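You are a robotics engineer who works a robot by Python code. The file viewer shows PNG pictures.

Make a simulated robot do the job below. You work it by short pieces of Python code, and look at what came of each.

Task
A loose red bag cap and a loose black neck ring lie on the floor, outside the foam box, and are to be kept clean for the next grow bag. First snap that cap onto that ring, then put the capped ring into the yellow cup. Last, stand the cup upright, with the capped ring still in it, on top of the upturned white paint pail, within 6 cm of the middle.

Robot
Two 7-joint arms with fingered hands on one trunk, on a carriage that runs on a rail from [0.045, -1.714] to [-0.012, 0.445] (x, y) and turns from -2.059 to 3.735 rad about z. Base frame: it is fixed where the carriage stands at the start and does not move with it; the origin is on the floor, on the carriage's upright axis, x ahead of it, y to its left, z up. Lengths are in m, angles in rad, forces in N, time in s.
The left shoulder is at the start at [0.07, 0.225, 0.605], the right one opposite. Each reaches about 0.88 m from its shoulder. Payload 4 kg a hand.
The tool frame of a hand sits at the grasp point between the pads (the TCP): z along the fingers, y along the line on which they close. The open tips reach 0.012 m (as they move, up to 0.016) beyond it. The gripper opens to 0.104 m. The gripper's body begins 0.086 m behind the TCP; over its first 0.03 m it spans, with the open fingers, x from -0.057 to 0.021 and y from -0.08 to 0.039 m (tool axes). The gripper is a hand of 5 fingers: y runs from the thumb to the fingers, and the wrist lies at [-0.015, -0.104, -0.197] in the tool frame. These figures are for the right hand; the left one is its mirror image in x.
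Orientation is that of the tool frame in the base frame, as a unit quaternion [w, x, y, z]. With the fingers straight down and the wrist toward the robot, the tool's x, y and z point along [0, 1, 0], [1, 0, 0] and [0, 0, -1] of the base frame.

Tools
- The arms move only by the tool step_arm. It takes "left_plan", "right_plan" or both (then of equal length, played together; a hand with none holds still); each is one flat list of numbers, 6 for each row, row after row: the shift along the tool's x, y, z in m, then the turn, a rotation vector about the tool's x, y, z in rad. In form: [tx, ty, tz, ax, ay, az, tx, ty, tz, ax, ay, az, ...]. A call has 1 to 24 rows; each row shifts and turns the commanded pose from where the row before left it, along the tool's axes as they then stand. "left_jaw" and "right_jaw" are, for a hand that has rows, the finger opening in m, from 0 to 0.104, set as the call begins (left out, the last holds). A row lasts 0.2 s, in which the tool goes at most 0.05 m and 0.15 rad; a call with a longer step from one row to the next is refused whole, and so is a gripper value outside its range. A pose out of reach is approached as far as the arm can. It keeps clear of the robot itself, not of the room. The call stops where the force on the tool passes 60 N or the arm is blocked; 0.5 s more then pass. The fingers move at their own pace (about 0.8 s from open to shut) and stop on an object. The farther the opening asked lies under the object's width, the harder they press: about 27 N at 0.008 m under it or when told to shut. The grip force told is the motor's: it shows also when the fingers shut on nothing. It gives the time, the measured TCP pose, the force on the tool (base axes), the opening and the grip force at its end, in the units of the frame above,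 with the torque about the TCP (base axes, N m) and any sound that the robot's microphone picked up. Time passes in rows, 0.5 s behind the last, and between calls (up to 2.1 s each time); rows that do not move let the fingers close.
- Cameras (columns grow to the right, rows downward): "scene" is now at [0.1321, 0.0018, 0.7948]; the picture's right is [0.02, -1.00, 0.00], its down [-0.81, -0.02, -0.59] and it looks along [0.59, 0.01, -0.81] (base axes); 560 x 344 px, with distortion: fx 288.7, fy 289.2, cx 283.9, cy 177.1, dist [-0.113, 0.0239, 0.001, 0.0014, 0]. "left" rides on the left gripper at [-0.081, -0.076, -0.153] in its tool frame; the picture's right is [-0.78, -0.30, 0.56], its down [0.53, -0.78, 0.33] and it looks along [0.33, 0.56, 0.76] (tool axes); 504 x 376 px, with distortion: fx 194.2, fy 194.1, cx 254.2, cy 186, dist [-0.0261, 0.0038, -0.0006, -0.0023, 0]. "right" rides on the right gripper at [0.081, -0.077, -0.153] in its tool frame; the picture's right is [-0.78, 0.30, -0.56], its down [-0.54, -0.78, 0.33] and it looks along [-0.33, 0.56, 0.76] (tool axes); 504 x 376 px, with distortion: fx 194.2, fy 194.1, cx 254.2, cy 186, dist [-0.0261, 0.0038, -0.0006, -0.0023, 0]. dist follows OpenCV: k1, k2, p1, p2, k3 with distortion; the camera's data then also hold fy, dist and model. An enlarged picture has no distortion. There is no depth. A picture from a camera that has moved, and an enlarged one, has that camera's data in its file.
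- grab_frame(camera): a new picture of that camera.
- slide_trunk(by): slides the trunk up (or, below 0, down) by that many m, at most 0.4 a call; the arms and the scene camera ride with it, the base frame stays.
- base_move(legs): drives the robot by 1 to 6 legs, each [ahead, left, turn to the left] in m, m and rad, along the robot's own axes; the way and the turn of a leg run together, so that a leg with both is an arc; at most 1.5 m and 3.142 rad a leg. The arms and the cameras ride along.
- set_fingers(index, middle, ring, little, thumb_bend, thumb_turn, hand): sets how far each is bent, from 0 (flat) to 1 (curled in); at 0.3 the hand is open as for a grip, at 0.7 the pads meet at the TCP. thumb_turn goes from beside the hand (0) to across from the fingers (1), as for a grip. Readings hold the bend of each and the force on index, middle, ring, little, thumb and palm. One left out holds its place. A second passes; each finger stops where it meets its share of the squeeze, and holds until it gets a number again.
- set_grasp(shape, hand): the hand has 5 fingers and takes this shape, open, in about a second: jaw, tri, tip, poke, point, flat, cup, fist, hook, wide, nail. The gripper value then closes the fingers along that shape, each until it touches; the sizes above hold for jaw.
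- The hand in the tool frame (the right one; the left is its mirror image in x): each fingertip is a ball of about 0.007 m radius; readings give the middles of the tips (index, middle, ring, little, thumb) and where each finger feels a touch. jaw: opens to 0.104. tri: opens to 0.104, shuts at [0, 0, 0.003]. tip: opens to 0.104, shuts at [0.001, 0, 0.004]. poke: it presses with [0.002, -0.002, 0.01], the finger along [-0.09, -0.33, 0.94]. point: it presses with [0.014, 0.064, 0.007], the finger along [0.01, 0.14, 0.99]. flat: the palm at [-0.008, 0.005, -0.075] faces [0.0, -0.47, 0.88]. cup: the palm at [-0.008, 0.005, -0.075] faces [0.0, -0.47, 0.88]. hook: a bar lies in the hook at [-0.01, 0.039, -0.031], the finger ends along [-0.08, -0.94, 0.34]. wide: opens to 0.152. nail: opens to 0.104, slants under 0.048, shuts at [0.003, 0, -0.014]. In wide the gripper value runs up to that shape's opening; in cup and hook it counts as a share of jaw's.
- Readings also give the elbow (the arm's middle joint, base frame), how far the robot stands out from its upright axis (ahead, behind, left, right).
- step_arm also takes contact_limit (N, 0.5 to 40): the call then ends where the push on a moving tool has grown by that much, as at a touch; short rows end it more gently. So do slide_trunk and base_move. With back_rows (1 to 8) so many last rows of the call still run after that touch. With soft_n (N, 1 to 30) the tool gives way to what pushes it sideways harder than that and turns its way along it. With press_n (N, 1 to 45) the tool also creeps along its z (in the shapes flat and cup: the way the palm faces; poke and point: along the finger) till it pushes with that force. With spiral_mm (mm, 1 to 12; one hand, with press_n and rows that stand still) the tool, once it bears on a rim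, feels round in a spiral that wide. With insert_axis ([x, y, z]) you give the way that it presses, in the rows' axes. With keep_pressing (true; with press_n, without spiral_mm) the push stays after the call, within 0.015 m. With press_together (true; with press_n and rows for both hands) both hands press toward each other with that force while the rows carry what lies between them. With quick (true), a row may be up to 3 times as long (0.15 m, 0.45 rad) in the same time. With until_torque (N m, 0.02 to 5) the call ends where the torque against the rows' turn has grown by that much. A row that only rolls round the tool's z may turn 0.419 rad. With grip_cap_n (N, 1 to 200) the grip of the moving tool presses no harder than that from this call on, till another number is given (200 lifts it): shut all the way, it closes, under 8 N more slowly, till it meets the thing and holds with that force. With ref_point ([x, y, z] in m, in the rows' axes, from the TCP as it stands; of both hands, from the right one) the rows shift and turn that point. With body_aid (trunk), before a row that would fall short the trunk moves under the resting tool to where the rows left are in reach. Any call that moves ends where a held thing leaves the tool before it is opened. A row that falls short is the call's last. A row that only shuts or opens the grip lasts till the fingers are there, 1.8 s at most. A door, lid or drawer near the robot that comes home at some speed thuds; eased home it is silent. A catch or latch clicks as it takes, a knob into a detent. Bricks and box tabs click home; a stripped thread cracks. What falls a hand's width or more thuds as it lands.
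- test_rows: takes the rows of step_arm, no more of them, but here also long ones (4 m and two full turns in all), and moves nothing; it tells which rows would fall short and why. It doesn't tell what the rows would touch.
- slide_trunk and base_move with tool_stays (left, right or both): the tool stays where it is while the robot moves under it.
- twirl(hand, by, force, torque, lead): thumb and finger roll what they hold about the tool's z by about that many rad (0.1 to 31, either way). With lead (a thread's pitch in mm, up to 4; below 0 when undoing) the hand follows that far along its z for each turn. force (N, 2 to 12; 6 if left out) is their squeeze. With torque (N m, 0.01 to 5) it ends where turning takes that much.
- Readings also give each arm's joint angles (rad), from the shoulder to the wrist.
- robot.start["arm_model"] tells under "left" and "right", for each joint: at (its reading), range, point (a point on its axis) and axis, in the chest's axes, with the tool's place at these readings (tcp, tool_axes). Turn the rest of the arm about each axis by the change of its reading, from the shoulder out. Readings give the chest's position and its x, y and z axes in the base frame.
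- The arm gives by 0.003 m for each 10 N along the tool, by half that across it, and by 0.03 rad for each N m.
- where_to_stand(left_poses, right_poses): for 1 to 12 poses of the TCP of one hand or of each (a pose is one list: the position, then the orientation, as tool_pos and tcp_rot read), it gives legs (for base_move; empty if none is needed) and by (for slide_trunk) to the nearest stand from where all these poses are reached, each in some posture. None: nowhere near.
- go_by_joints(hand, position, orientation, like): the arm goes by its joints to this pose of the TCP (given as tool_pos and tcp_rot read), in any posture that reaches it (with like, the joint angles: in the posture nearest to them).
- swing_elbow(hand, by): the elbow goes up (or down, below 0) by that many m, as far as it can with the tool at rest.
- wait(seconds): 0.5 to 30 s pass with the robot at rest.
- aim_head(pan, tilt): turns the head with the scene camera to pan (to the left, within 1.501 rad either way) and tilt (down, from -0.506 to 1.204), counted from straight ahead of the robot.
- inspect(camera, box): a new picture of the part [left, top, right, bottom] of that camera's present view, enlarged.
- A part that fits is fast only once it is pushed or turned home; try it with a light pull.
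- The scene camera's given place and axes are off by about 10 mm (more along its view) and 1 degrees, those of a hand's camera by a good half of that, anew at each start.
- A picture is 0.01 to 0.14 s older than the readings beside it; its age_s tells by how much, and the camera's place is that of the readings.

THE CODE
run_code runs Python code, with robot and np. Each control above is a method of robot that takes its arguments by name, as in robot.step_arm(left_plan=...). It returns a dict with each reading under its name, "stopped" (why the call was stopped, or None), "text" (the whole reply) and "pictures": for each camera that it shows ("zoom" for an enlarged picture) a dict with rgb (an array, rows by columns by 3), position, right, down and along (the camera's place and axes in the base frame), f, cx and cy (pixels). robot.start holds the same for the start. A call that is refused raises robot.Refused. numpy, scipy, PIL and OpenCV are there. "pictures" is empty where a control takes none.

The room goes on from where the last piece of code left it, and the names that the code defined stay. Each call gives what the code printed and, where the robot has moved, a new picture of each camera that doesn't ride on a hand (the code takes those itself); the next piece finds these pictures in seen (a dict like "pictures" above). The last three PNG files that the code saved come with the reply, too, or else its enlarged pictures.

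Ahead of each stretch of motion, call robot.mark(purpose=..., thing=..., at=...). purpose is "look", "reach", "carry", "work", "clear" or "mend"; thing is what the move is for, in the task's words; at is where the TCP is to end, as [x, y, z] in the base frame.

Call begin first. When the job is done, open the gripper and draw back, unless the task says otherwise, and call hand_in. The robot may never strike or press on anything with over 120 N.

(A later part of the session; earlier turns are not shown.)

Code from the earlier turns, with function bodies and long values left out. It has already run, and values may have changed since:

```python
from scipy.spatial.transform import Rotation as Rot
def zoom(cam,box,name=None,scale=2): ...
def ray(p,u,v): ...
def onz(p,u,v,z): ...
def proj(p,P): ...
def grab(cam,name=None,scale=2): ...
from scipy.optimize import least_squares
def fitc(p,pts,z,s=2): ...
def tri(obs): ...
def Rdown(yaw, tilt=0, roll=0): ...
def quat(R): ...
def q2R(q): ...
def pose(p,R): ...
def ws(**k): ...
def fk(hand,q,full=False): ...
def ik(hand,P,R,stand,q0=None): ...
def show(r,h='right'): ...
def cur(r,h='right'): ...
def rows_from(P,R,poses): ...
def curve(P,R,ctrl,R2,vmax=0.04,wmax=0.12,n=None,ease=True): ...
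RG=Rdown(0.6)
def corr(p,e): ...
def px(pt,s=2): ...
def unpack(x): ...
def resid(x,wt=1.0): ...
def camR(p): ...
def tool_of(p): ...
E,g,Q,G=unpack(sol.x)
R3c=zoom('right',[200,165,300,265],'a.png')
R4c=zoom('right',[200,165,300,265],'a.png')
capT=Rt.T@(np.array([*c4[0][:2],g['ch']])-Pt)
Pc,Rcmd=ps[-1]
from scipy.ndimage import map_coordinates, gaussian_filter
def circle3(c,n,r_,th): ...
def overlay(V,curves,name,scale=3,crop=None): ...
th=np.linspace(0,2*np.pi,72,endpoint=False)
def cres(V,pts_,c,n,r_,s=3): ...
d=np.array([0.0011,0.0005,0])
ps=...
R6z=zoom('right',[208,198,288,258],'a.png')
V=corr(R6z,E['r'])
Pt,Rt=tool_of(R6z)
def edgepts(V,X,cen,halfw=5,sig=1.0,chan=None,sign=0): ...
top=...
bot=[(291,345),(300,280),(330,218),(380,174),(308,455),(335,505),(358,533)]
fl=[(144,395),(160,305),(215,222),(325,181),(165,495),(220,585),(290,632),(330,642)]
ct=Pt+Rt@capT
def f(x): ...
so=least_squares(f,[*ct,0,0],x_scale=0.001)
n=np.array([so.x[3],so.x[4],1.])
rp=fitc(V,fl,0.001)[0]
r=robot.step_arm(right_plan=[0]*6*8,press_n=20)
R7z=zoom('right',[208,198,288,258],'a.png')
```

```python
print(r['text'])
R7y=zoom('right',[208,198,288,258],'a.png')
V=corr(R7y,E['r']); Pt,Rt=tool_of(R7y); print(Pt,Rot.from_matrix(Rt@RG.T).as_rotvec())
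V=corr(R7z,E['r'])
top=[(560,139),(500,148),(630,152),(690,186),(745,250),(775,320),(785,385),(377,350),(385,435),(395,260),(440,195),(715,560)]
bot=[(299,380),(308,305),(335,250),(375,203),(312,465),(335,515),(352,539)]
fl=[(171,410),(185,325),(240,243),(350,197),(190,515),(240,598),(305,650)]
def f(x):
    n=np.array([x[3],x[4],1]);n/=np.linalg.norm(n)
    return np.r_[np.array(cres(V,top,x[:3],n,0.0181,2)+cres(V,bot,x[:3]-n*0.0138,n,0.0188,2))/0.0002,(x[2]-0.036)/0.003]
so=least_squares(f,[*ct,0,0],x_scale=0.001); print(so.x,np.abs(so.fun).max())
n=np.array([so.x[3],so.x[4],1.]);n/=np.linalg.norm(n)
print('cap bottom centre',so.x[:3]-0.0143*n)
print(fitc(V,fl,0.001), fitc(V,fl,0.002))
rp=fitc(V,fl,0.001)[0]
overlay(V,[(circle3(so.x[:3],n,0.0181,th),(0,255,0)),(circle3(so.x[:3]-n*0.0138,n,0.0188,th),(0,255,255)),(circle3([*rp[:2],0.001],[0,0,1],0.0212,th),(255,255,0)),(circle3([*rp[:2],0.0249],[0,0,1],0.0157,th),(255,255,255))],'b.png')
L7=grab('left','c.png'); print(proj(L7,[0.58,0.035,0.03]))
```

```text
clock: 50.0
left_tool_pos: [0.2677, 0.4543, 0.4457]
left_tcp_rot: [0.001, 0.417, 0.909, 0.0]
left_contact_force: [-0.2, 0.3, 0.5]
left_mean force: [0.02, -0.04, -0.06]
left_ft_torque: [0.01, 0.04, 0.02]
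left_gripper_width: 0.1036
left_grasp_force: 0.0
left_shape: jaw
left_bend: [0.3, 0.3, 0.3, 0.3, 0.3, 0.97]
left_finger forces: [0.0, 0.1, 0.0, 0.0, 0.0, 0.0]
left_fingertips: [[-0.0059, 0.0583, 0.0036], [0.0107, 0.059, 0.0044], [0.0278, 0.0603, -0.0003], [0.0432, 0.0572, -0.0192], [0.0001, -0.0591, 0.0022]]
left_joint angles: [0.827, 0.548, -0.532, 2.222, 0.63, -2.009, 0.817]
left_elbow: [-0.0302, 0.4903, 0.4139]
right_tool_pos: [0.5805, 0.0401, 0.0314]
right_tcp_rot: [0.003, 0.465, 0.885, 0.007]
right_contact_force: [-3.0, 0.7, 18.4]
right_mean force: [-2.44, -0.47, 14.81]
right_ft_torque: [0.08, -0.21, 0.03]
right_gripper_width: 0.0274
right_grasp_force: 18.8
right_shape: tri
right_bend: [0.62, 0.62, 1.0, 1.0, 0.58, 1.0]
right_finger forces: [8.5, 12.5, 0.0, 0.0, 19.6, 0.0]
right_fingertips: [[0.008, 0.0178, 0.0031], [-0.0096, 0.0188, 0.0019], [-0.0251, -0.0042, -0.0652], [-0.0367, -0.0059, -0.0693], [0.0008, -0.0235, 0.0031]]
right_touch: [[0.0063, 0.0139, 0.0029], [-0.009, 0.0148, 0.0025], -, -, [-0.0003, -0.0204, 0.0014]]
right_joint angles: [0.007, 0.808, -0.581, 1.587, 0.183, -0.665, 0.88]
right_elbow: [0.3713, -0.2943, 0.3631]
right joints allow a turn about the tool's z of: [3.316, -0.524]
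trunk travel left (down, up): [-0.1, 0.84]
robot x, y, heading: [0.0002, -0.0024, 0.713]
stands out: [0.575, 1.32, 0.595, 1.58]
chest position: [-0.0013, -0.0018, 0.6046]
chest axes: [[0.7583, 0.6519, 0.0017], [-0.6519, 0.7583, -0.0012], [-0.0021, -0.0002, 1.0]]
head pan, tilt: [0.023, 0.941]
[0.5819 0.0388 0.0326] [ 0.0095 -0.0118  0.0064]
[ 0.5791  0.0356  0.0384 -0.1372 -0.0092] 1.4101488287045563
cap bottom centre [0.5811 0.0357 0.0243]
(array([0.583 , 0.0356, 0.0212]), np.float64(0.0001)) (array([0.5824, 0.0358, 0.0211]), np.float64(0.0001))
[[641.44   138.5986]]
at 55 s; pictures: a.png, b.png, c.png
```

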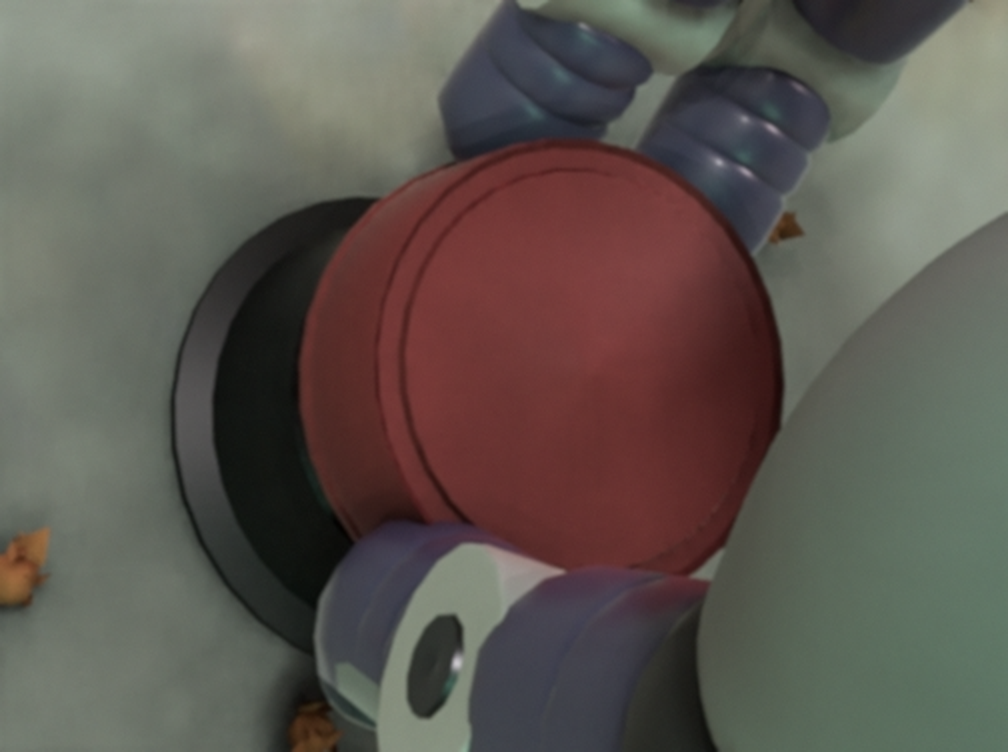

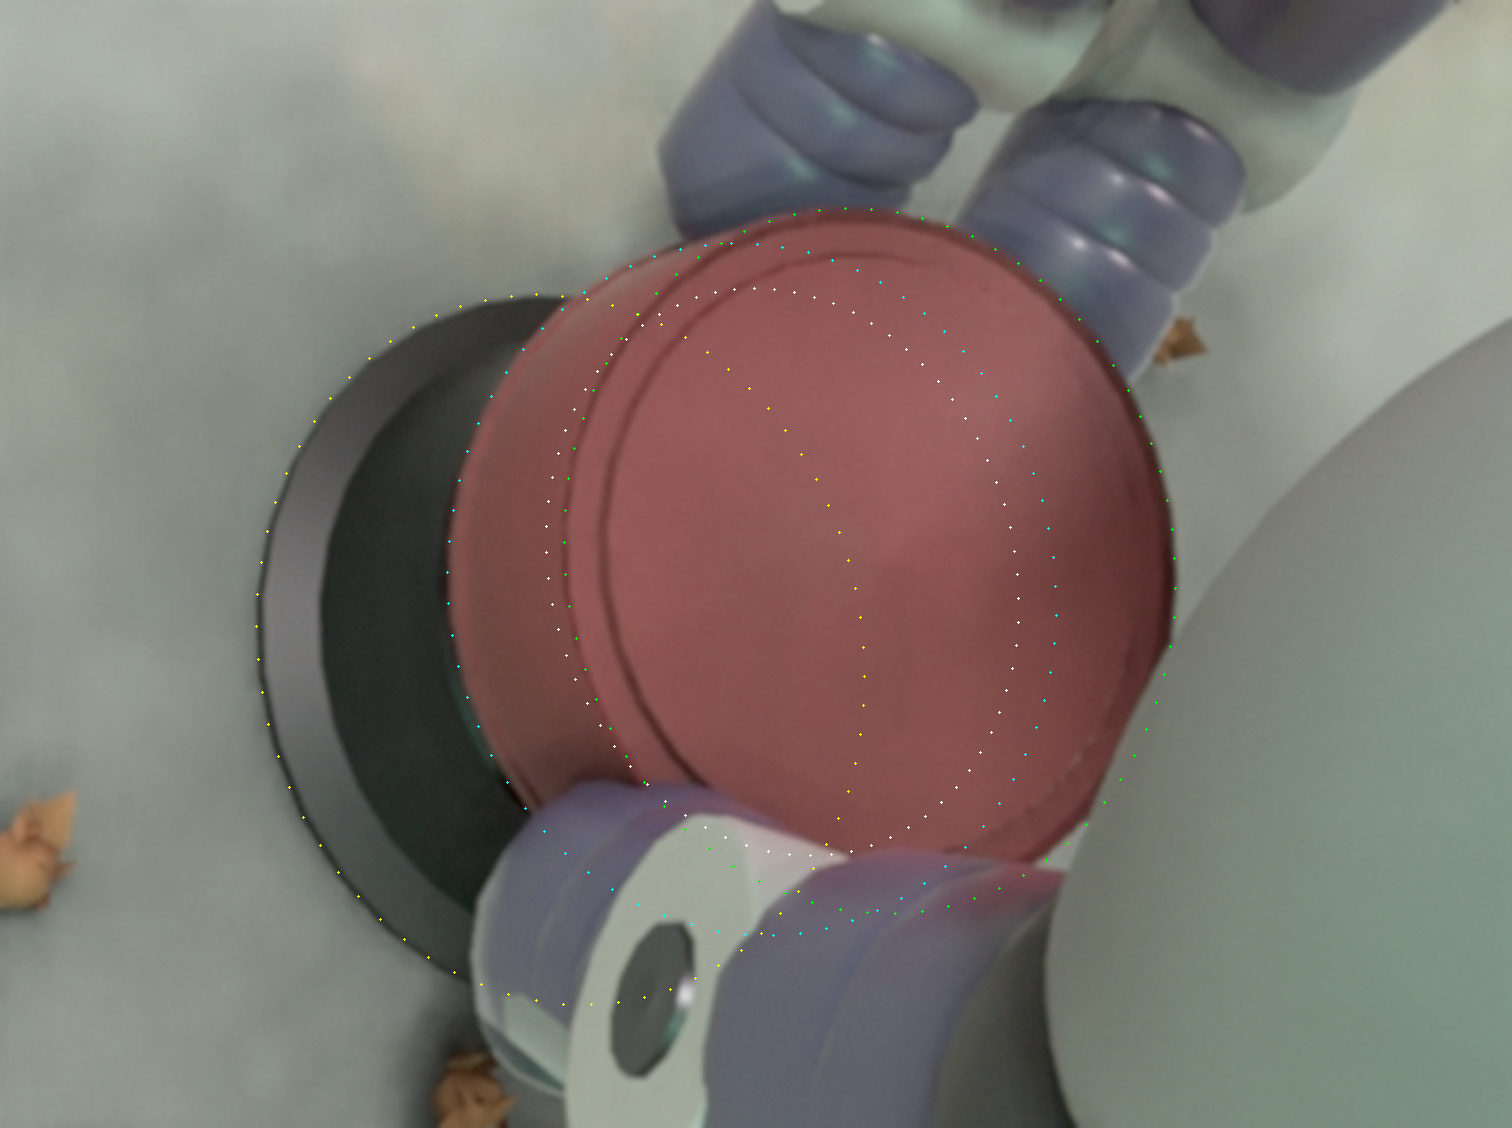

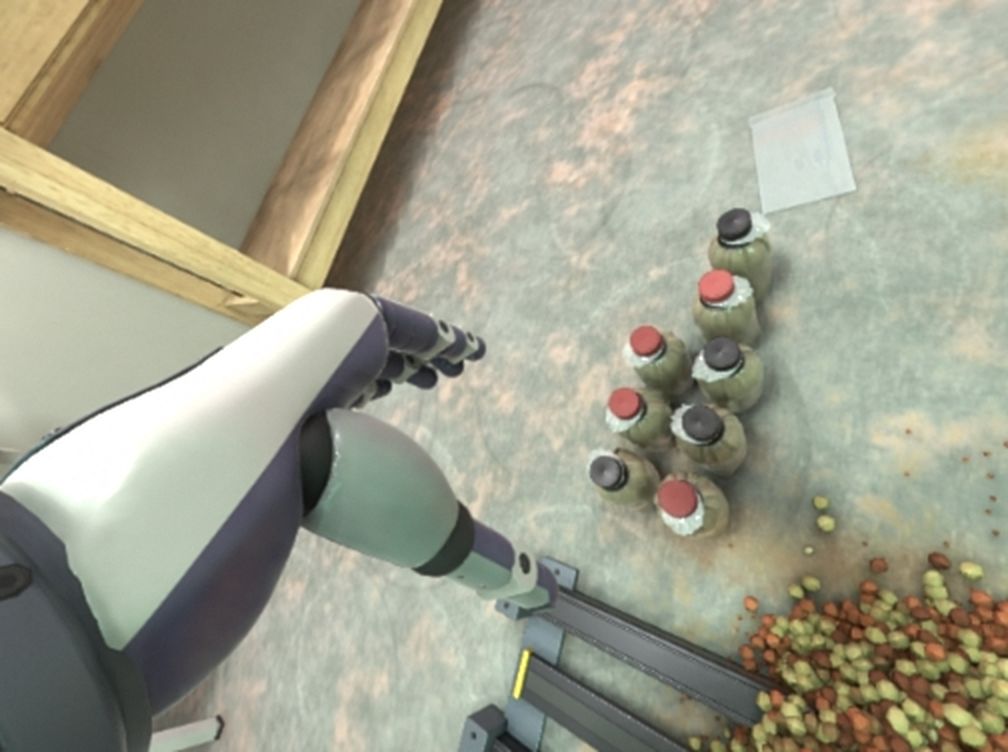

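```python
robot.mark(purpose='mend',thing='red bag cap onto black neck ring',at=[0.579,0.037,0.035])
r=robot.step_arm(right_plan=[0,0,-0.004,0,0,0, 0,0,-0.004,0,0,0, 0,0,0,0,0,0, 0,0,0,0,0,0]); show(r)
R8z=zoom('right',[208,198,288,258],'a.png')
S8c=zoom('scene',[380,220,440,265],'b.png')
print(tool_of(R8z)[0])
```

```text
stopped None
  tool_pos [0.5812, 0.0364, 0.0337]
  tcp_rot [0.003, 0.467, 0.884, 0.004]
  contact_force [0.2, 1.2, 7.3]
  ft_torque [0.02, -0.12, 0.01]
  gripper_width 0.0269
  grasp_force 16.0
  bend [0.61, 0.6, 1.0, 1.0, 0.59, 1.0]
  finger forces [7.8, 10.0, 0.0, 0.1, 15.9, 0.0]
  fingertips [[0.0084, 0.0193, 0.004], [-0.0101, 0.0208, 0.0028], [-0.0251, -0.0042, -0.0652], [-0.0367, -0.0059, -0.0693], [0.0009, -0.0226, 0.0023]]
  joint angles [0.007, 0.815, -0.578, 1.6, 0.192, -0.682, 0.878]
  elbow [0.371, -0.2963, 0.367]
  clock 56.3
  right_mean force [-0.67, 1.49, 6.4]
  right_touch [[0.0056, 0.0165, 0.0042], [-0.0087, 0.0157, 0.0033], None, None, [0.0003, -0.0183, 0.0019]]
  right joints allow a turn about the tool's z of [3.316, -0.524]
  trunk travel left (down, up) [-0.1, 0.84]
  robot x, y, heading [0.0002, -0.0024, 0.713]
  stands out [0.575, 1.32, 0.595, 1.58]
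  chest position [0.0002, 0.0009, 0.604]
  chest axes [[0.7584, 0.6518, 0.0006], [-0.6518, 0.7584, -0.0004], [-0.0007, -0.0001, 1.0]]
  head pan, tilt [0.023, 0.941]
[0.5809 0.0369 0.0353]
at 57 s; pictures: scene, a.png, b.png
```

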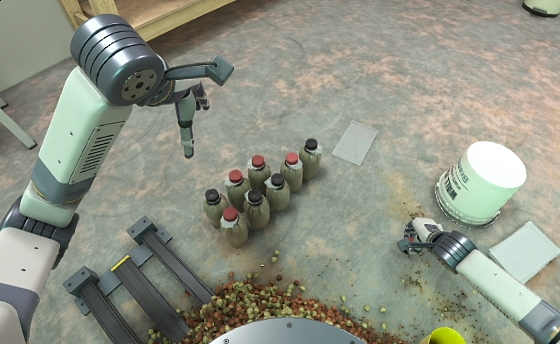

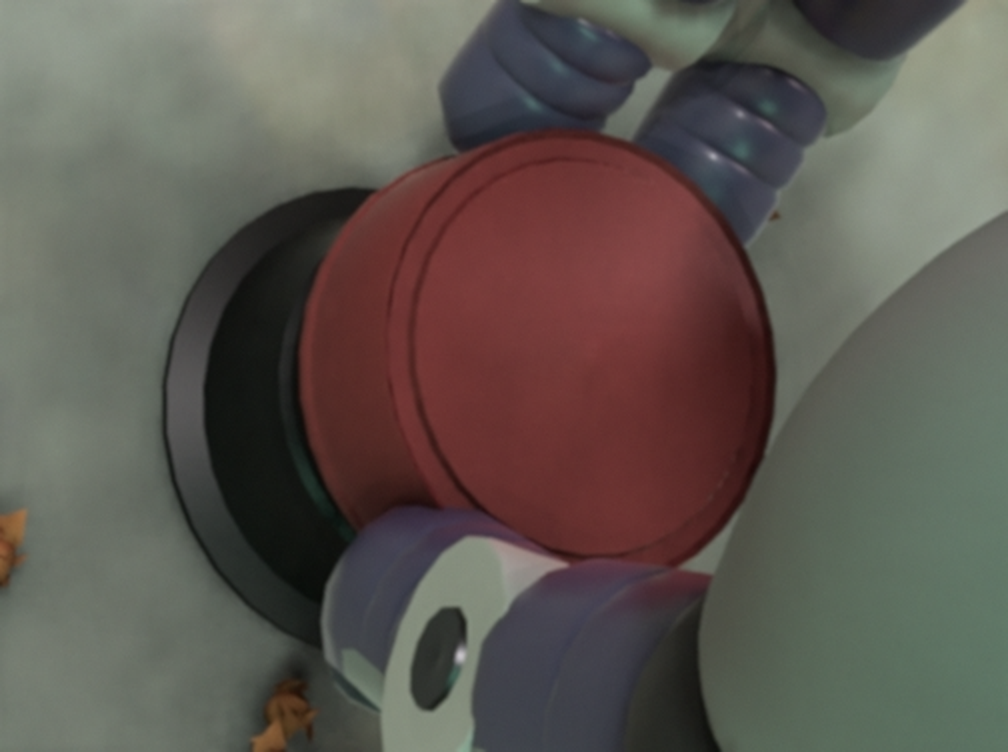

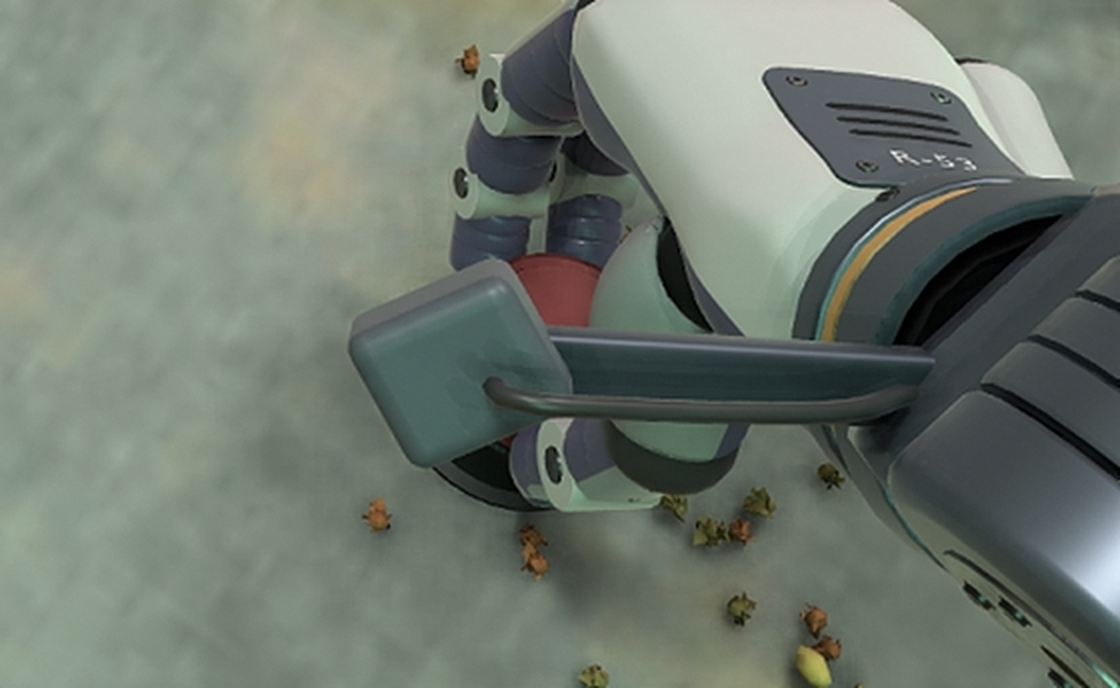

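```python
def brows(ds,R=None):
    R=RG if R is None else R
    out=[]
    for d in ds: out+=[float(v) for v in R.T@np.array(d,float)]+[0,0,0]
    return out
r=robot.step_arm(right_plan=brows([[0,0,0.003],[0.0005,0,0.0025],[0.001,0,0],[0,0,0],[0,0,0]])); show(r)
R9z=zoom('right',[208,198,288,258],'a.png')
S9c=zoom('scene',[380,220,440,265],'b.png')
print(tool_of(R9z)[0])
```

```text
stopped None
  tool_pos [0.5796, 0.0356, 0.0355]
  tcp_rot [0.001, 0.467, 0.884, -0.002]
  contact_force [1.3, -0.3, 0.3]
  ft_torque [-0.01, 0.0, 0.01]
  gripper_width 0.0277
  grasp_force 18.5
  bend [0.61, 0.61, 1.0, 1.0, 0.58, 1.0]
  finger forces [7.3, 10.9, 0.0, 0.1, 17.2, 0.0]
  fingertips [[0.0084, 0.0193, 0.004], [-0.0102, 0.0207, 0.0029], [-0.0251, -0.0042, -0.0652], [-0.0367, -0.0059, -0.0693], [0.0009, -0.0226, 0.0023]]
  joint angles [0.009, 0.822, -0.579, 1.604, 0.208, -0.691, 0.873]
  elbow [0.3728, -0.2971, 0.3678]
  clock 60.6
  right_mean force [0.07, -0.12, -0.12]
  right_touch [[0.0059, 0.0152, 0.0041], [-0.0091, 0.0159, 0.0034], None, None, [-0.0001, -0.0176, 0.0024]]
  right joints allow a turn about the tool's z of [3.316, -0.524]
  trunk travel left (down, up) [-0.1, 0.84]
  robot x, y, heading [0.0002, -0.0024, 0.713]
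  stands out [0.576, 1.32, 0.595, 1.58]
  chest position [0.0005, 0.0009, 0.604]
  chest axes [[0.7584, 0.6518, 0.0], [-0.6518, 0.7584, 0.0], [0.0, 0.0, 1.0]]
  head pan, tilt [0.023, 0.941]
[0.581  0.0345 0.0367]
at 62 s; pictures: scene, a.png, b.png
```

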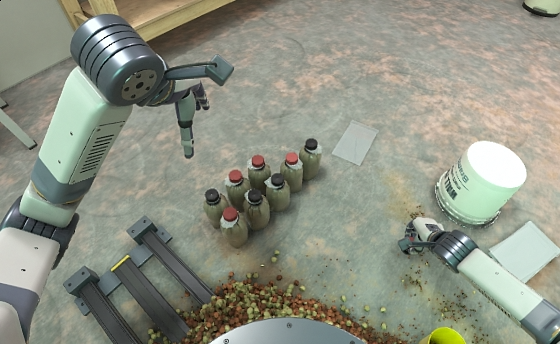

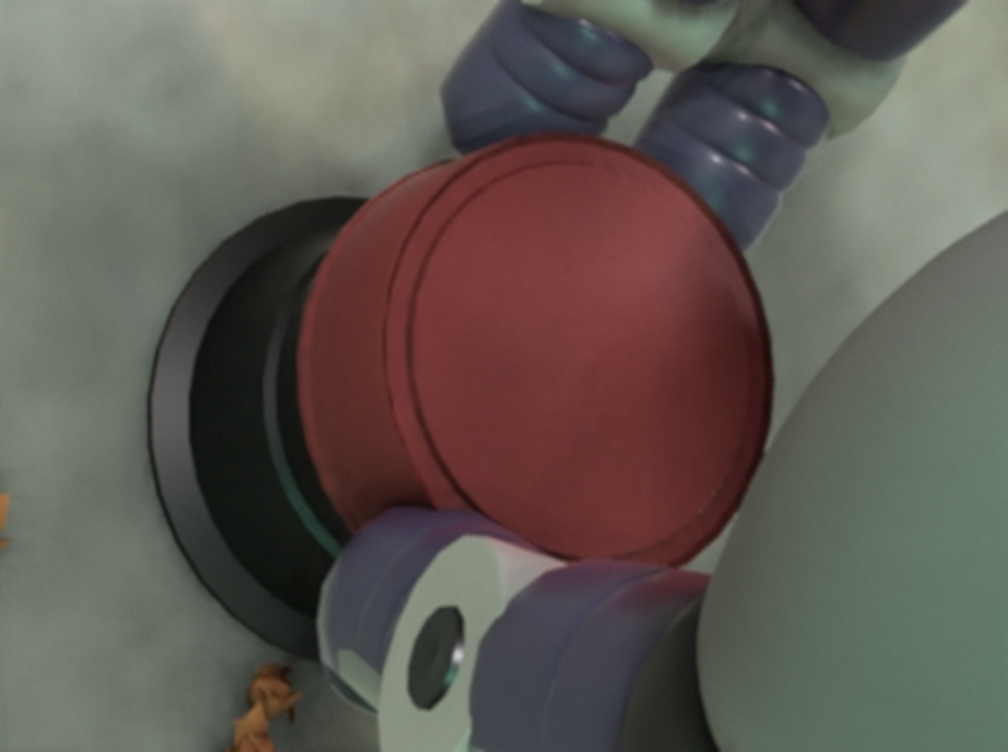

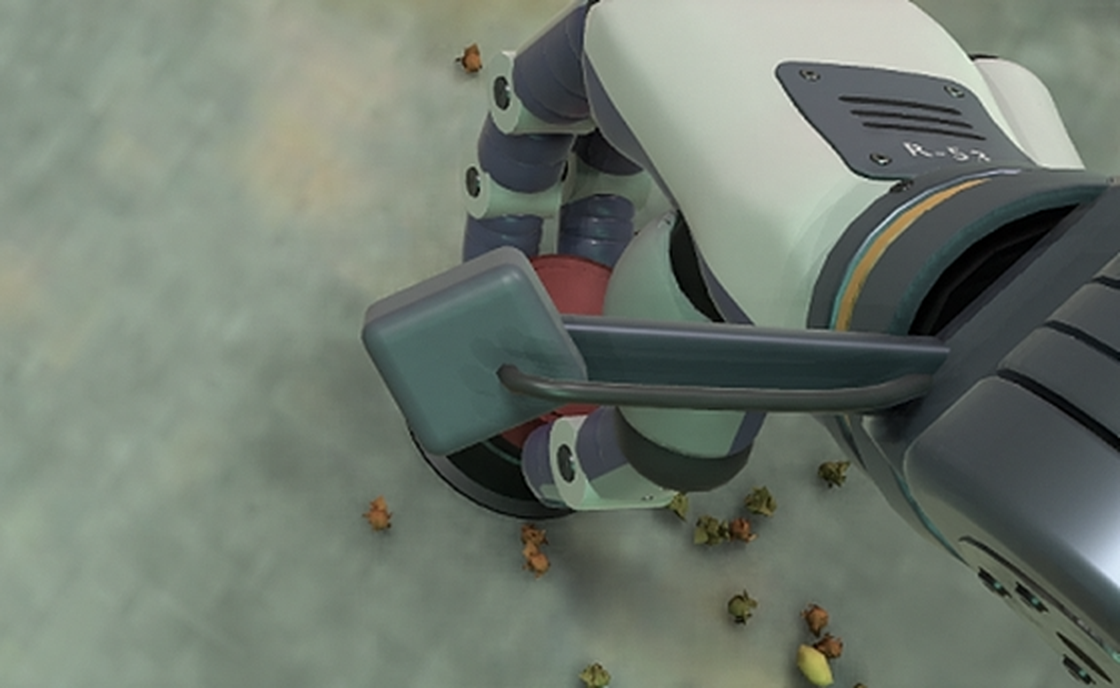

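```python
def snap(V,pts_,cen,mode,s=2,halfw=3):
    # refine hand-picked points along the radial direction
    im=V['rgb'].astype(float); out=[]
    G_={'red':(im[...,0]-im[...,1])/(im[...,0]+im[...,1]+20),'lum':im.mean(2),'dark':im[...,0]}[mode]
    G_=gaussian_filter(G_,0.8)
    for pt in pts_:
        q=px(pt,s); n_=q-px(cen,s); n_/=np.linalg.norm(n_); tg=np.array([-n_[1],n_[0]])
        t=np.arange(-halfw,halfw+.01,0.05)
        pr=sum(map_coordinates(G_,[(q+k*tg+t[:,None]*n_)[:,1],(q+k*tg+t[:,None]*n_)[:,0]],order=3,mode='nearest') for k in(-1,0,1))
        i={'red':np.argmin(np.gradient(pr)),'lum':np.argmax(np.gradient(pr)),'dark':np.argmin(pr)}[mode]
        out.append((q+t[i]*n_+0.5)*s-0.5)
    return out
def ell(V,c,n,r_,a0,a1,k=12):
    # points of a circle whose picture angle (deg, ccw from right) is within a0..a1
    t=np.linspace(0,2*np.pi,360,endpoint=False); uv=proj(V,circle3(c,n,r_,t)); c0=uv.mean(0)
    an=np.degrees(np.arctan2(-(uv[:,1]-c0[1]),uv[:,0]-c0[0]))
    return [(uv[np.argmin(np.abs((an-a+180)%360-180))]+0.5)*2-0.5 for a in np.linspace(a0,a1,k)],(c0+0.5)*2-0.5
def capfit(V,x,spec,zprior,RR,free=False):
    x=np.array(x,float)
    for it,hw in enumerate((6,3,2)):
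        n=np.array([x[3],x[4],1]);n/=np.linalg.norm(n); O={}
        for k,(dz,mode) in {'t':(0.0,'red'),'b':(0.0138,'red'),'g':(0.0,'dark')}.items():
            O[k]=[]
            for a0,a1 in spec[k]:
                pp,c0=ell(V,x[:3]-n*dz,n,RR[k],a0,a1); O[k]+=snap(V,pp,c0,mode,halfw=hw)
        def f(y):
            n=np.array([y[3],y[4],1]);n/=np.linalg.norm(n); rr=dict(zip('tbg',y[5:8])) if free else RR
            e=np.array(cres(V,O['t'],y[:3],n,rr['t'],2)+cres(V,O['b'],y[:3]-n*0.0138,n,rr['b'],2)+cres(V,O['g'],y[:3],n,rr['g'],2))/0.0001
            return np.r_[e,(y[2]-zprior[0])/zprior[1],(y[3:5]/1e-4 if free else [])]
        so=least_squares(f,np.r_[x[:5],[RR[k] for k in 'tbg'] if free else []],x_scale=0.001,loss='soft_l1'); x=so.x
    return x,np.sqrt(np.mean(so.fun**2))
V3=corr(R3c,E['r'])
x3,e3=capfit(V3,[0.6461,0.1609,0.0143,0,0],{'t':[(-70,110)],'b':[(130,260)],'g':[(140,290)]},(0.0143,1e-5),{'t':0.0181,'b':0.0188,'g':0.0160},free=True); print(x3,e3)
RR=dict(zip('tbg',x3[5:8]))
def ringfit(V,x,a=(100,245),z=0.001):
    for hw in (7,3):
        pp,c0=ell(V,[*x[:2],z],[0,0,1],0.0212,*a,k=20); pp=snap(V,pp,c0,'lum',halfw=hw)
        P_=np.array([onz(V,*px(q),z)[:2] for q in pp])
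        so=least_squares(lambda y:(np.hypot(*(P_-y[:2]).T)-0.02125)/1e-4,x[:2],loss='soft_l1',x_scale=0.001); x=so.x
    return x,np.sqrt(np.mean(so.fun**2))
spec={'t':[(-20,110)],'b':[(130,215)],'g':[(100,220)]}
def measure(Z,x0_,r0,name=None):
    V=corr(Z,E['r']); x,e=capfit(V,x0_,spec,(x0_[2],0.003),RR); n=np.array([x[3],x[4],1]);n/=np.linalg.norm(n)
    rp,er=ringfit(V,np.array(r0)); b=x[:3]-0.0143*n
    print('cap top',x,round(e,2),'bottom',b,'ring',rp,round(er,2),'ring-capbottom',rp-b[:2])
    if name: overlay(V,[(circle3(x[:3],n,RR['t'],th),(0,255,0)),(circle3(x[:3],n,RR['g'],th),(0,0,255)),(circle3(x[:3]-n*0.0138,n,RR['b'],th),(0,255,255)),(circle3([*rp,0.001],[0,0,1],0.02125,th),(255,255,0)),(circle3([*rp,0.0249],[0,0,1],0.0157,th),(255,255,255))],name)
    return x,rp
x7,rp7=measure(R7z,[0.5791,0.0356,0.0384,-0.137,-0.01],[0.583,0.0356])
x6,rp6=measure(R6z,[0.5793,0.0344,0.0398,0.013,0],[0.5807,0.0347])
V=corr(R9z,E['r'])
c0=onz(V,*px((580,355)),0.040); r0=fitc(V,[(148,410),(165,320),(225,240),(335,196),(165,510),(225,607),(310,658)],0.001)[0][:2]; print(c0,r0)
x9,rp9=measure(R9z,[*c0,-0.06,0],r0,'b.png')
```

```text
[ 0.646   0.1611  0.0143  0.     -0.      0.0179  0.0186  0.0157] 0.7344463233093429
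cap top [ 0.5783  0.0357  0.0394 -0.1563 -0.0457] 1.18 bottom [0.5805 0.0364 0.0253] ring [0.5829 0.0354] 0.4 ring-capbottom [ 0.0024 -0.001 ]
cap top [ 0.5775  0.0346  0.0424  0.0199 -0.0179] 1.32 bottom [0.5772 0.0349 0.0281] ring [0.5805 0.0345] 0.43 ring-capbottom [ 0.0033 -0.0004]
[0.58  0.032 0.04 ] [0.582  0.0316]
cap top [ 0.5786  0.0321  0.0426 -0.0583 -0.0219] 0.99 bottom [0.5794 0.0324 0.0284] ring [0.5817 0.0315] 0.35 ring-capbottom [ 0.0023 -0.0008]
at 62 s; pictures: b.png
```

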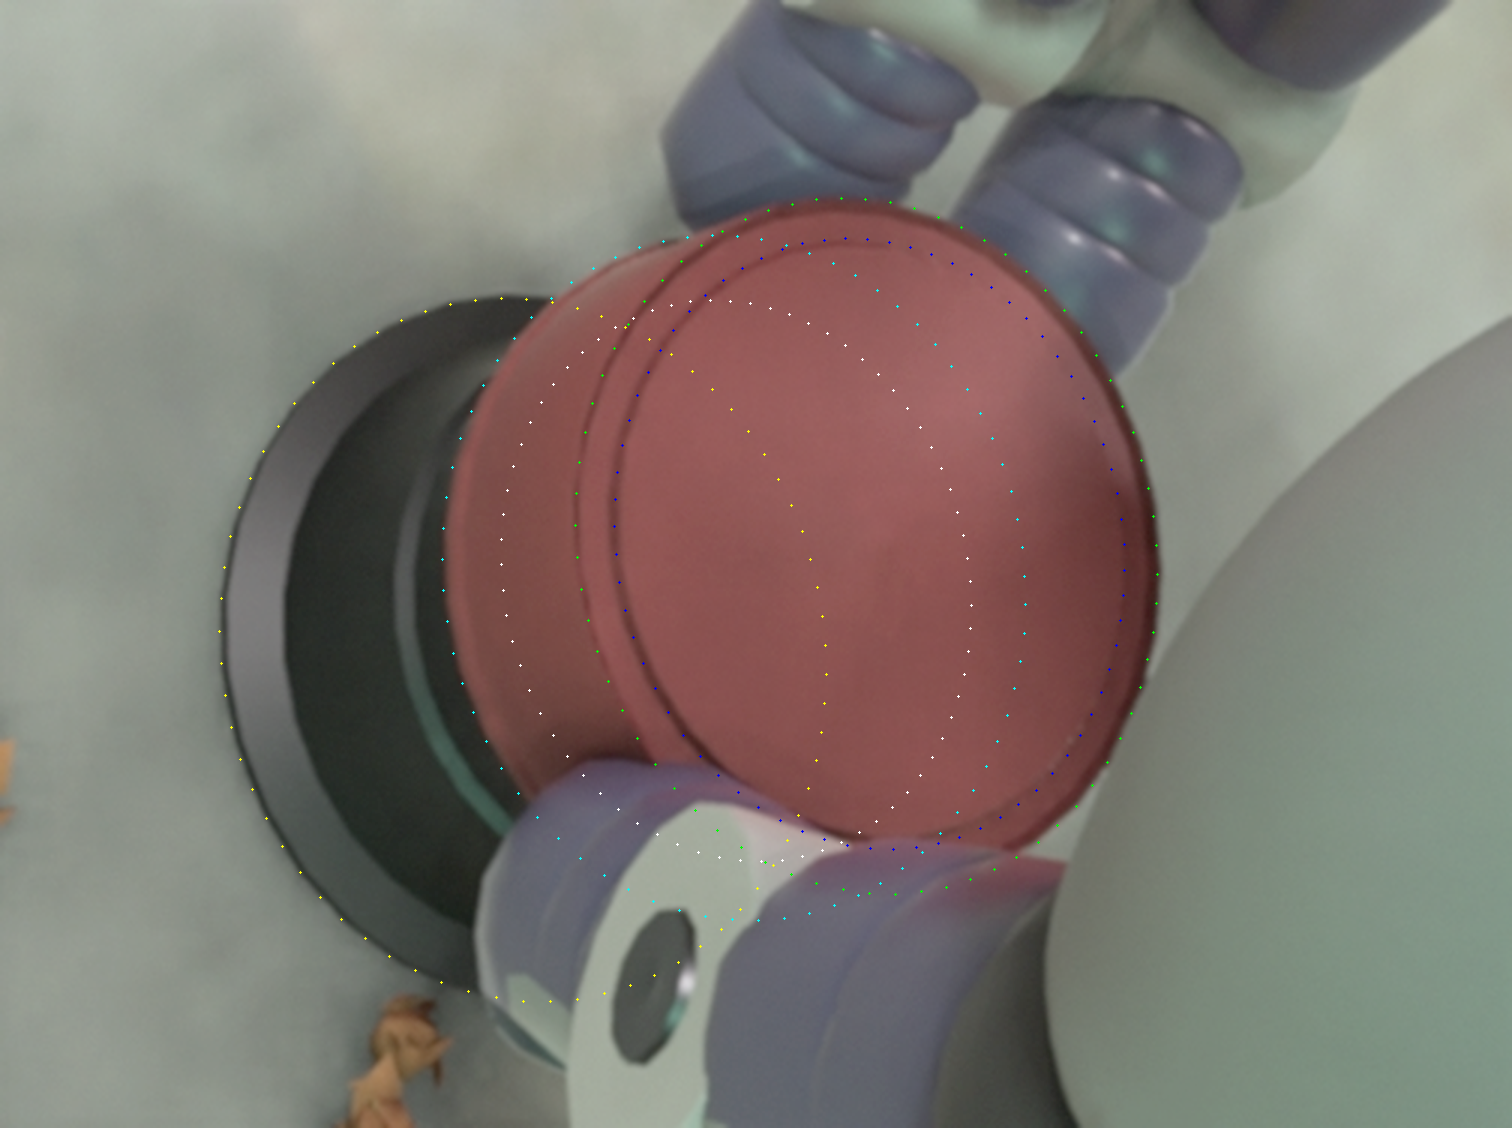

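```python
def snap(V,pts_,cen,mode,s=2,halfw=3):
    im=V['rgb'].astype(float); out=[]
    G_={'red':im[...,0]-im[...,1],'lum':im.mean(2),'dark':im[...,0],'edge':im[...,1]}[mode]
    G_=gaussian_filter(G_,0.7)
    for pt in pts_:
        q=px(pt,s); n_=q-px(cen,s); n_/=np.linalg.norm(n_); tg=np.array([-n_[1],n_[0]])
        t=np.arange(-halfw,halfw+.01,0.05)
        pr=sum(map_coordinates(G_,[(q+k*tg+t[:,None]*n_)[:,1],(q+k*tg+t[:,None]*n_)[:,0]],order=3,mode='nearest') for k in(-1,0,1))
        i={'red':np.argmin(np.gradient(pr)),'lum':np.argmax(np.gradient(pr)),'dark':np.argmin(pr),'edge':np.argmax(np.gradient(pr))}[mode]
        out.append((q+t[i]*n_+0.5)*s-0.5)
    return out
def capfit(V,x,spec,zprior,RR,free=False):
    x=np.array(x,float)
    for it,hw in enumerate((6,3,2.5)):
        n=np.array([x[3],x[4],1]);n/=np.linalg.norm(n); O={}
        for k,(dz,mode) in {'t':(0.0008,'edge'),'b':(0.0138,'red'),'g':(0.0,'dark')}.items():
            O[k]=[]
            for a0,a1 in spec[k]:
                pp,c0=ell(V,x[:3]-n*dz,n,RR[k],a0,a1); O[k]+=snap(V,pp,c0,mode,halfw=hw)
        def f(y):
            n=np.array([y[3],y[4],1]);n/=np.linalg.norm(n); rr=dict(zip('tbg',y[5:8])) if free else RR
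            e=np.array(cres(V,O['t'],y[:3]-n*0.0008,n,rr['t'],2)+cres(V,O['b'],y[:3]-n*0.0138,n,rr['b'],2)+cres(V,O['g'],y[:3],n,rr['g'],2))/0.0001
            return np.r_[e,(y[2]-zprior[0])/zprior[1],(y[3:5]/1e-4 if free else [])]
        so=least_squares(f,np.r_[x[:5],[RR[k] for k in 'tbg'] if free else []],x_scale=0.001,loss='soft_l1'); x=so.x
    return x,np.sqrt(np.mean(so.fun**2))
x3,e3=capfit(V3,[0.6461,0.1609,0.0143,0,0],{'t':[(-60,110)],'b':[(130,260)],'g':[(140,290)]},(0.0143,1e-5),{'t':0.0185,'b':0.0188,'g':0.0157},free=True); print(x3,e3)
RR=dict(zip('tbg',x3[5:8]))
spec={'t':[(-20,25)],'b':[(135,215)],'g':[(105,165),(170,220)]}
x4,e4=capfit(corr(R4c,E['r']),[0.6488,0.1608,0.0143,0,0],{'t':[(-40,25)],'b':[(135,215)],'g':[(105,165),(170,220)]},(0.0143,0.003),RR); print('on floor, gripped',x4,e4)
x6,rp6=measure(R6z,[0.5793,0.0344,0.0398,0.013,0],[0.5807,0.0347])
spec['t']=[(-10,25),(75,108)]
x7,rp7=measure(R7z,[0.5791,0.0356,0.0384,-0.137,-0.01],[0.583,0.0356])
x9,rp9=measure(R9z,[*c0,-0.06,0],r0,'b.png')
```

```text
[ 0.6464  0.161   0.0143 -0.      0.      0.0183  0.019   0.016 ] 0.5763217718241568
on floor, gripped [ 0.6477  0.1608  0.0159 -0.0024  0.0016] 0.6025976505308284
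cap top [ 0.5788  0.0342  0.0411  0.0043 -0.0043] 0.84 bottom [0.5787 0.0343 0.0268] ring [0.5805 0.0345] 0.42 ring-capbottom [0.0018 0.0002]
cap top [ 0.5794  0.0353  0.0381 -0.168  -0.0279] 0.79 bottom [0.5818 0.0357 0.024 ] ring [0.5829 0.0354] 0.39 ring-capbottom [ 0.0011 -0.0003]
cap top [ 0.5798  0.0317  0.0414 -0.0707 -0.0051] 0.84 bottom [0.5808 0.0317 0.0271] ring [0.5817 0.0315] 0.34 ring-capbottom [ 0.0009 -0.0002]
at 62 s; pictures: b.png
```

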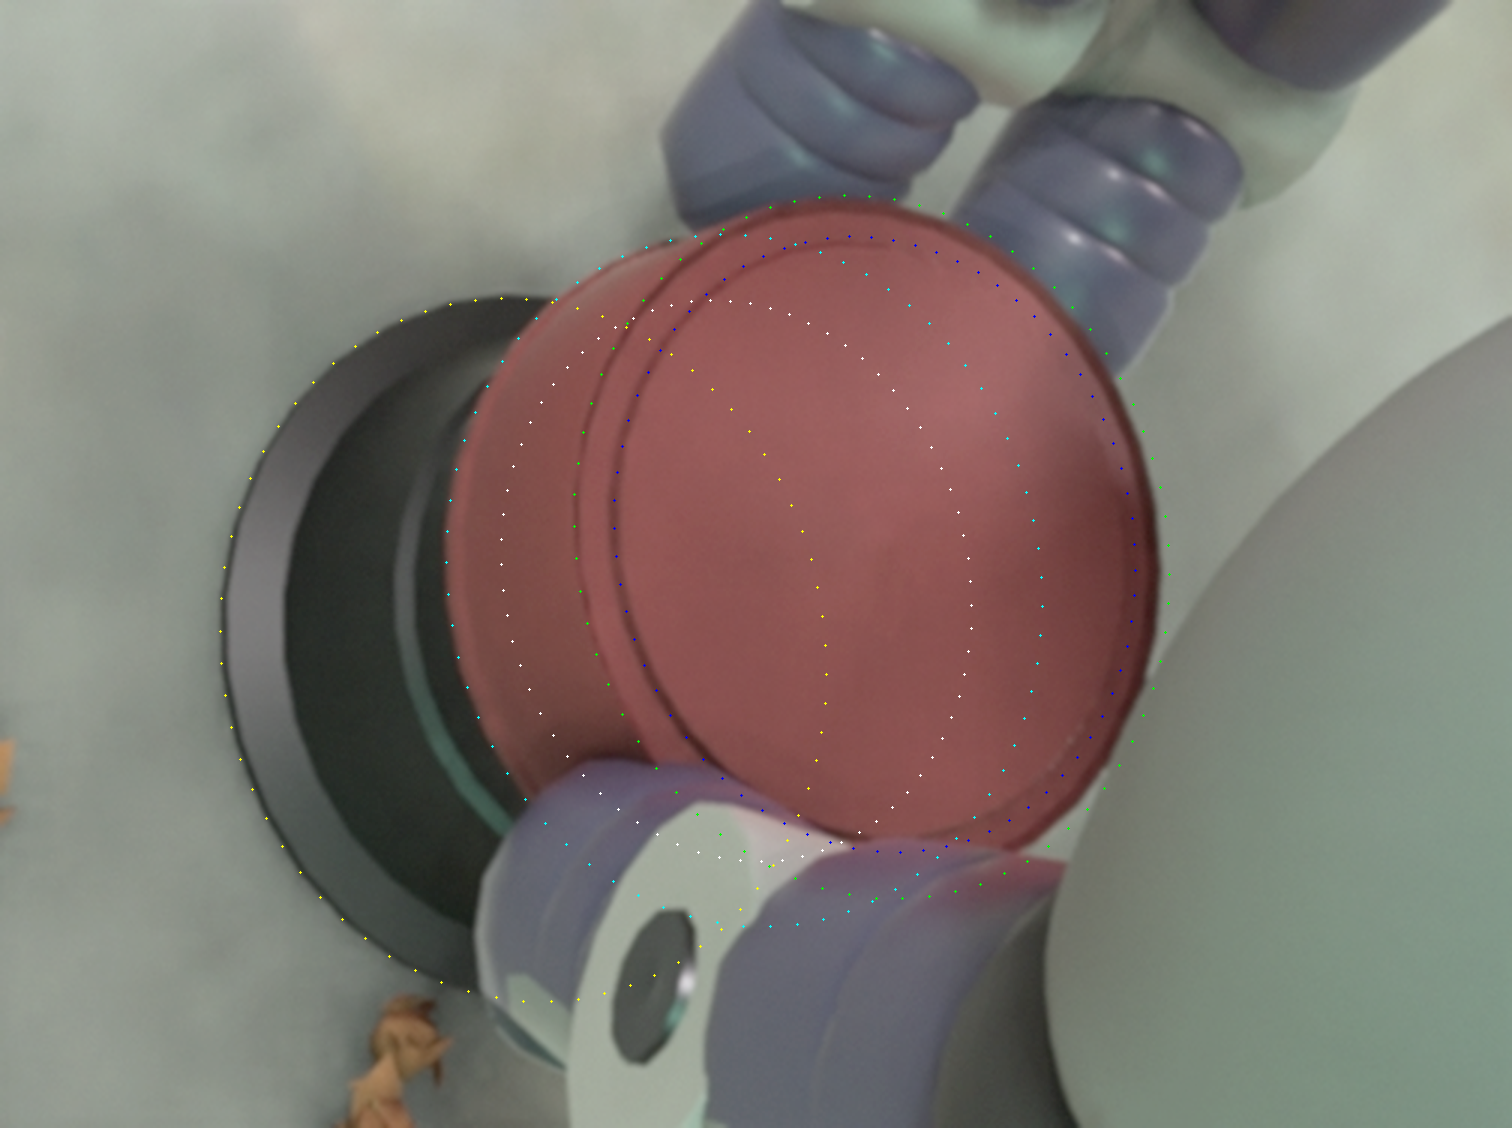

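```python
def brow(d,w=(0,0,0),R=None):
    R=RG if R is None else R
    return [float(v) for v in np.r_[R.T@np.array(d,float),R.T@np.array(w,float)]]
robot.mark(purpose='work',thing='red bag cap onto black neck ring',at=[0.5815,0.0356,0.028])
rows=brow([0.0009,-0.0001,-0.0003])+brow([0.0008,-0.0001,-0.0004])+brow([0,0,-0.0005])+brow([0,0,-0.001])+brow([0,0,-0.0015])+brow([0,0,-0.002],[0,0.015,0])+brow([0,0,-0.002],[0,0.015,0])
r=robot.step_arm(right_plan=rows,contact_limit=4); show(r)
print([l for l in r['text'].split('\n') if 'sound' in l or 'click' in l])
R10z=zoom('right',[208,198,288,258],'a.png')
Pt,Rt=tool_of(R10z); print(Pt)
P9,R9=tool_of(R9z)
c_=Pt+Rt@R9.T@(x9[:3]-P9)
x10,rp10=measure(R10z,[*c_,-0.05,0],rp9,'b.png')
```

```text
stopped None
  tool_pos [0.5828, 0.0381, 0.0289]
  tcp_rot [-0.014, 0.467, 0.884, -0.007]
  contact_force [0.4, 0.3, -0.1]
  ft_torque [0.0, 0.0, 0.01]
  gripper_width 0.027
  grasp_force 16.8
  bend [0.61, 0.61, 1.0, 1.0, 0.59, 1.0]
  finger forces [6.9, 10.5, 0.1, 0.1, 16.5, 0.0]
  fingertips [[0.0084, 0.0193, 0.004], [-0.0101, 0.0201, 0.0016], [-0.0251, -0.0042, -0.0652], [-0.0367, -0.0059, -0.0693], [-0.0002, -0.0239, 0.0028]]
  joint angles [0.037, 0.82, -0.6, 1.566, 0.264, -0.674, 0.845]
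  elbow [0.3752, -0.291, 0.3637]
  clock 63.7
  right_touch [[0.0055, 0.0153, 0.0041], [-0.0092, 0.017, 0.0027], None, None, [-0.0005, -0.0192, 0.0017]]
  right joints allow a turn about the tool's z of [3.316, -0.524]
  trunk travel left (down, up) [-0.1, 0.84]
  robot x, y, heading [0.0002, -0.0024, 0.713]
  stands out [0.576, 1.32, 0.595, 1.58]
  chest position [0.0006, 0.0009, 0.604]
  chest axes [[0.7584, 0.6518, 0.0], [-0.6518, 0.7584, 0.0], [0.0, 0.0, 1.0]]
  head pan, tilt [0.023, 0.941]
[]
[0.5815 0.037  0.0287]
cap top [ 0.5801  0.0336  0.0335 -0.0516 -0.0109] 1.02 bottom [0.5809 0.0337 0.0192] ring [0.5817 0.0306] 3.91 ring-capbottom [ 0.0008 -0.0032]
at 64 s; pictures: scene, a.png, b.png
```

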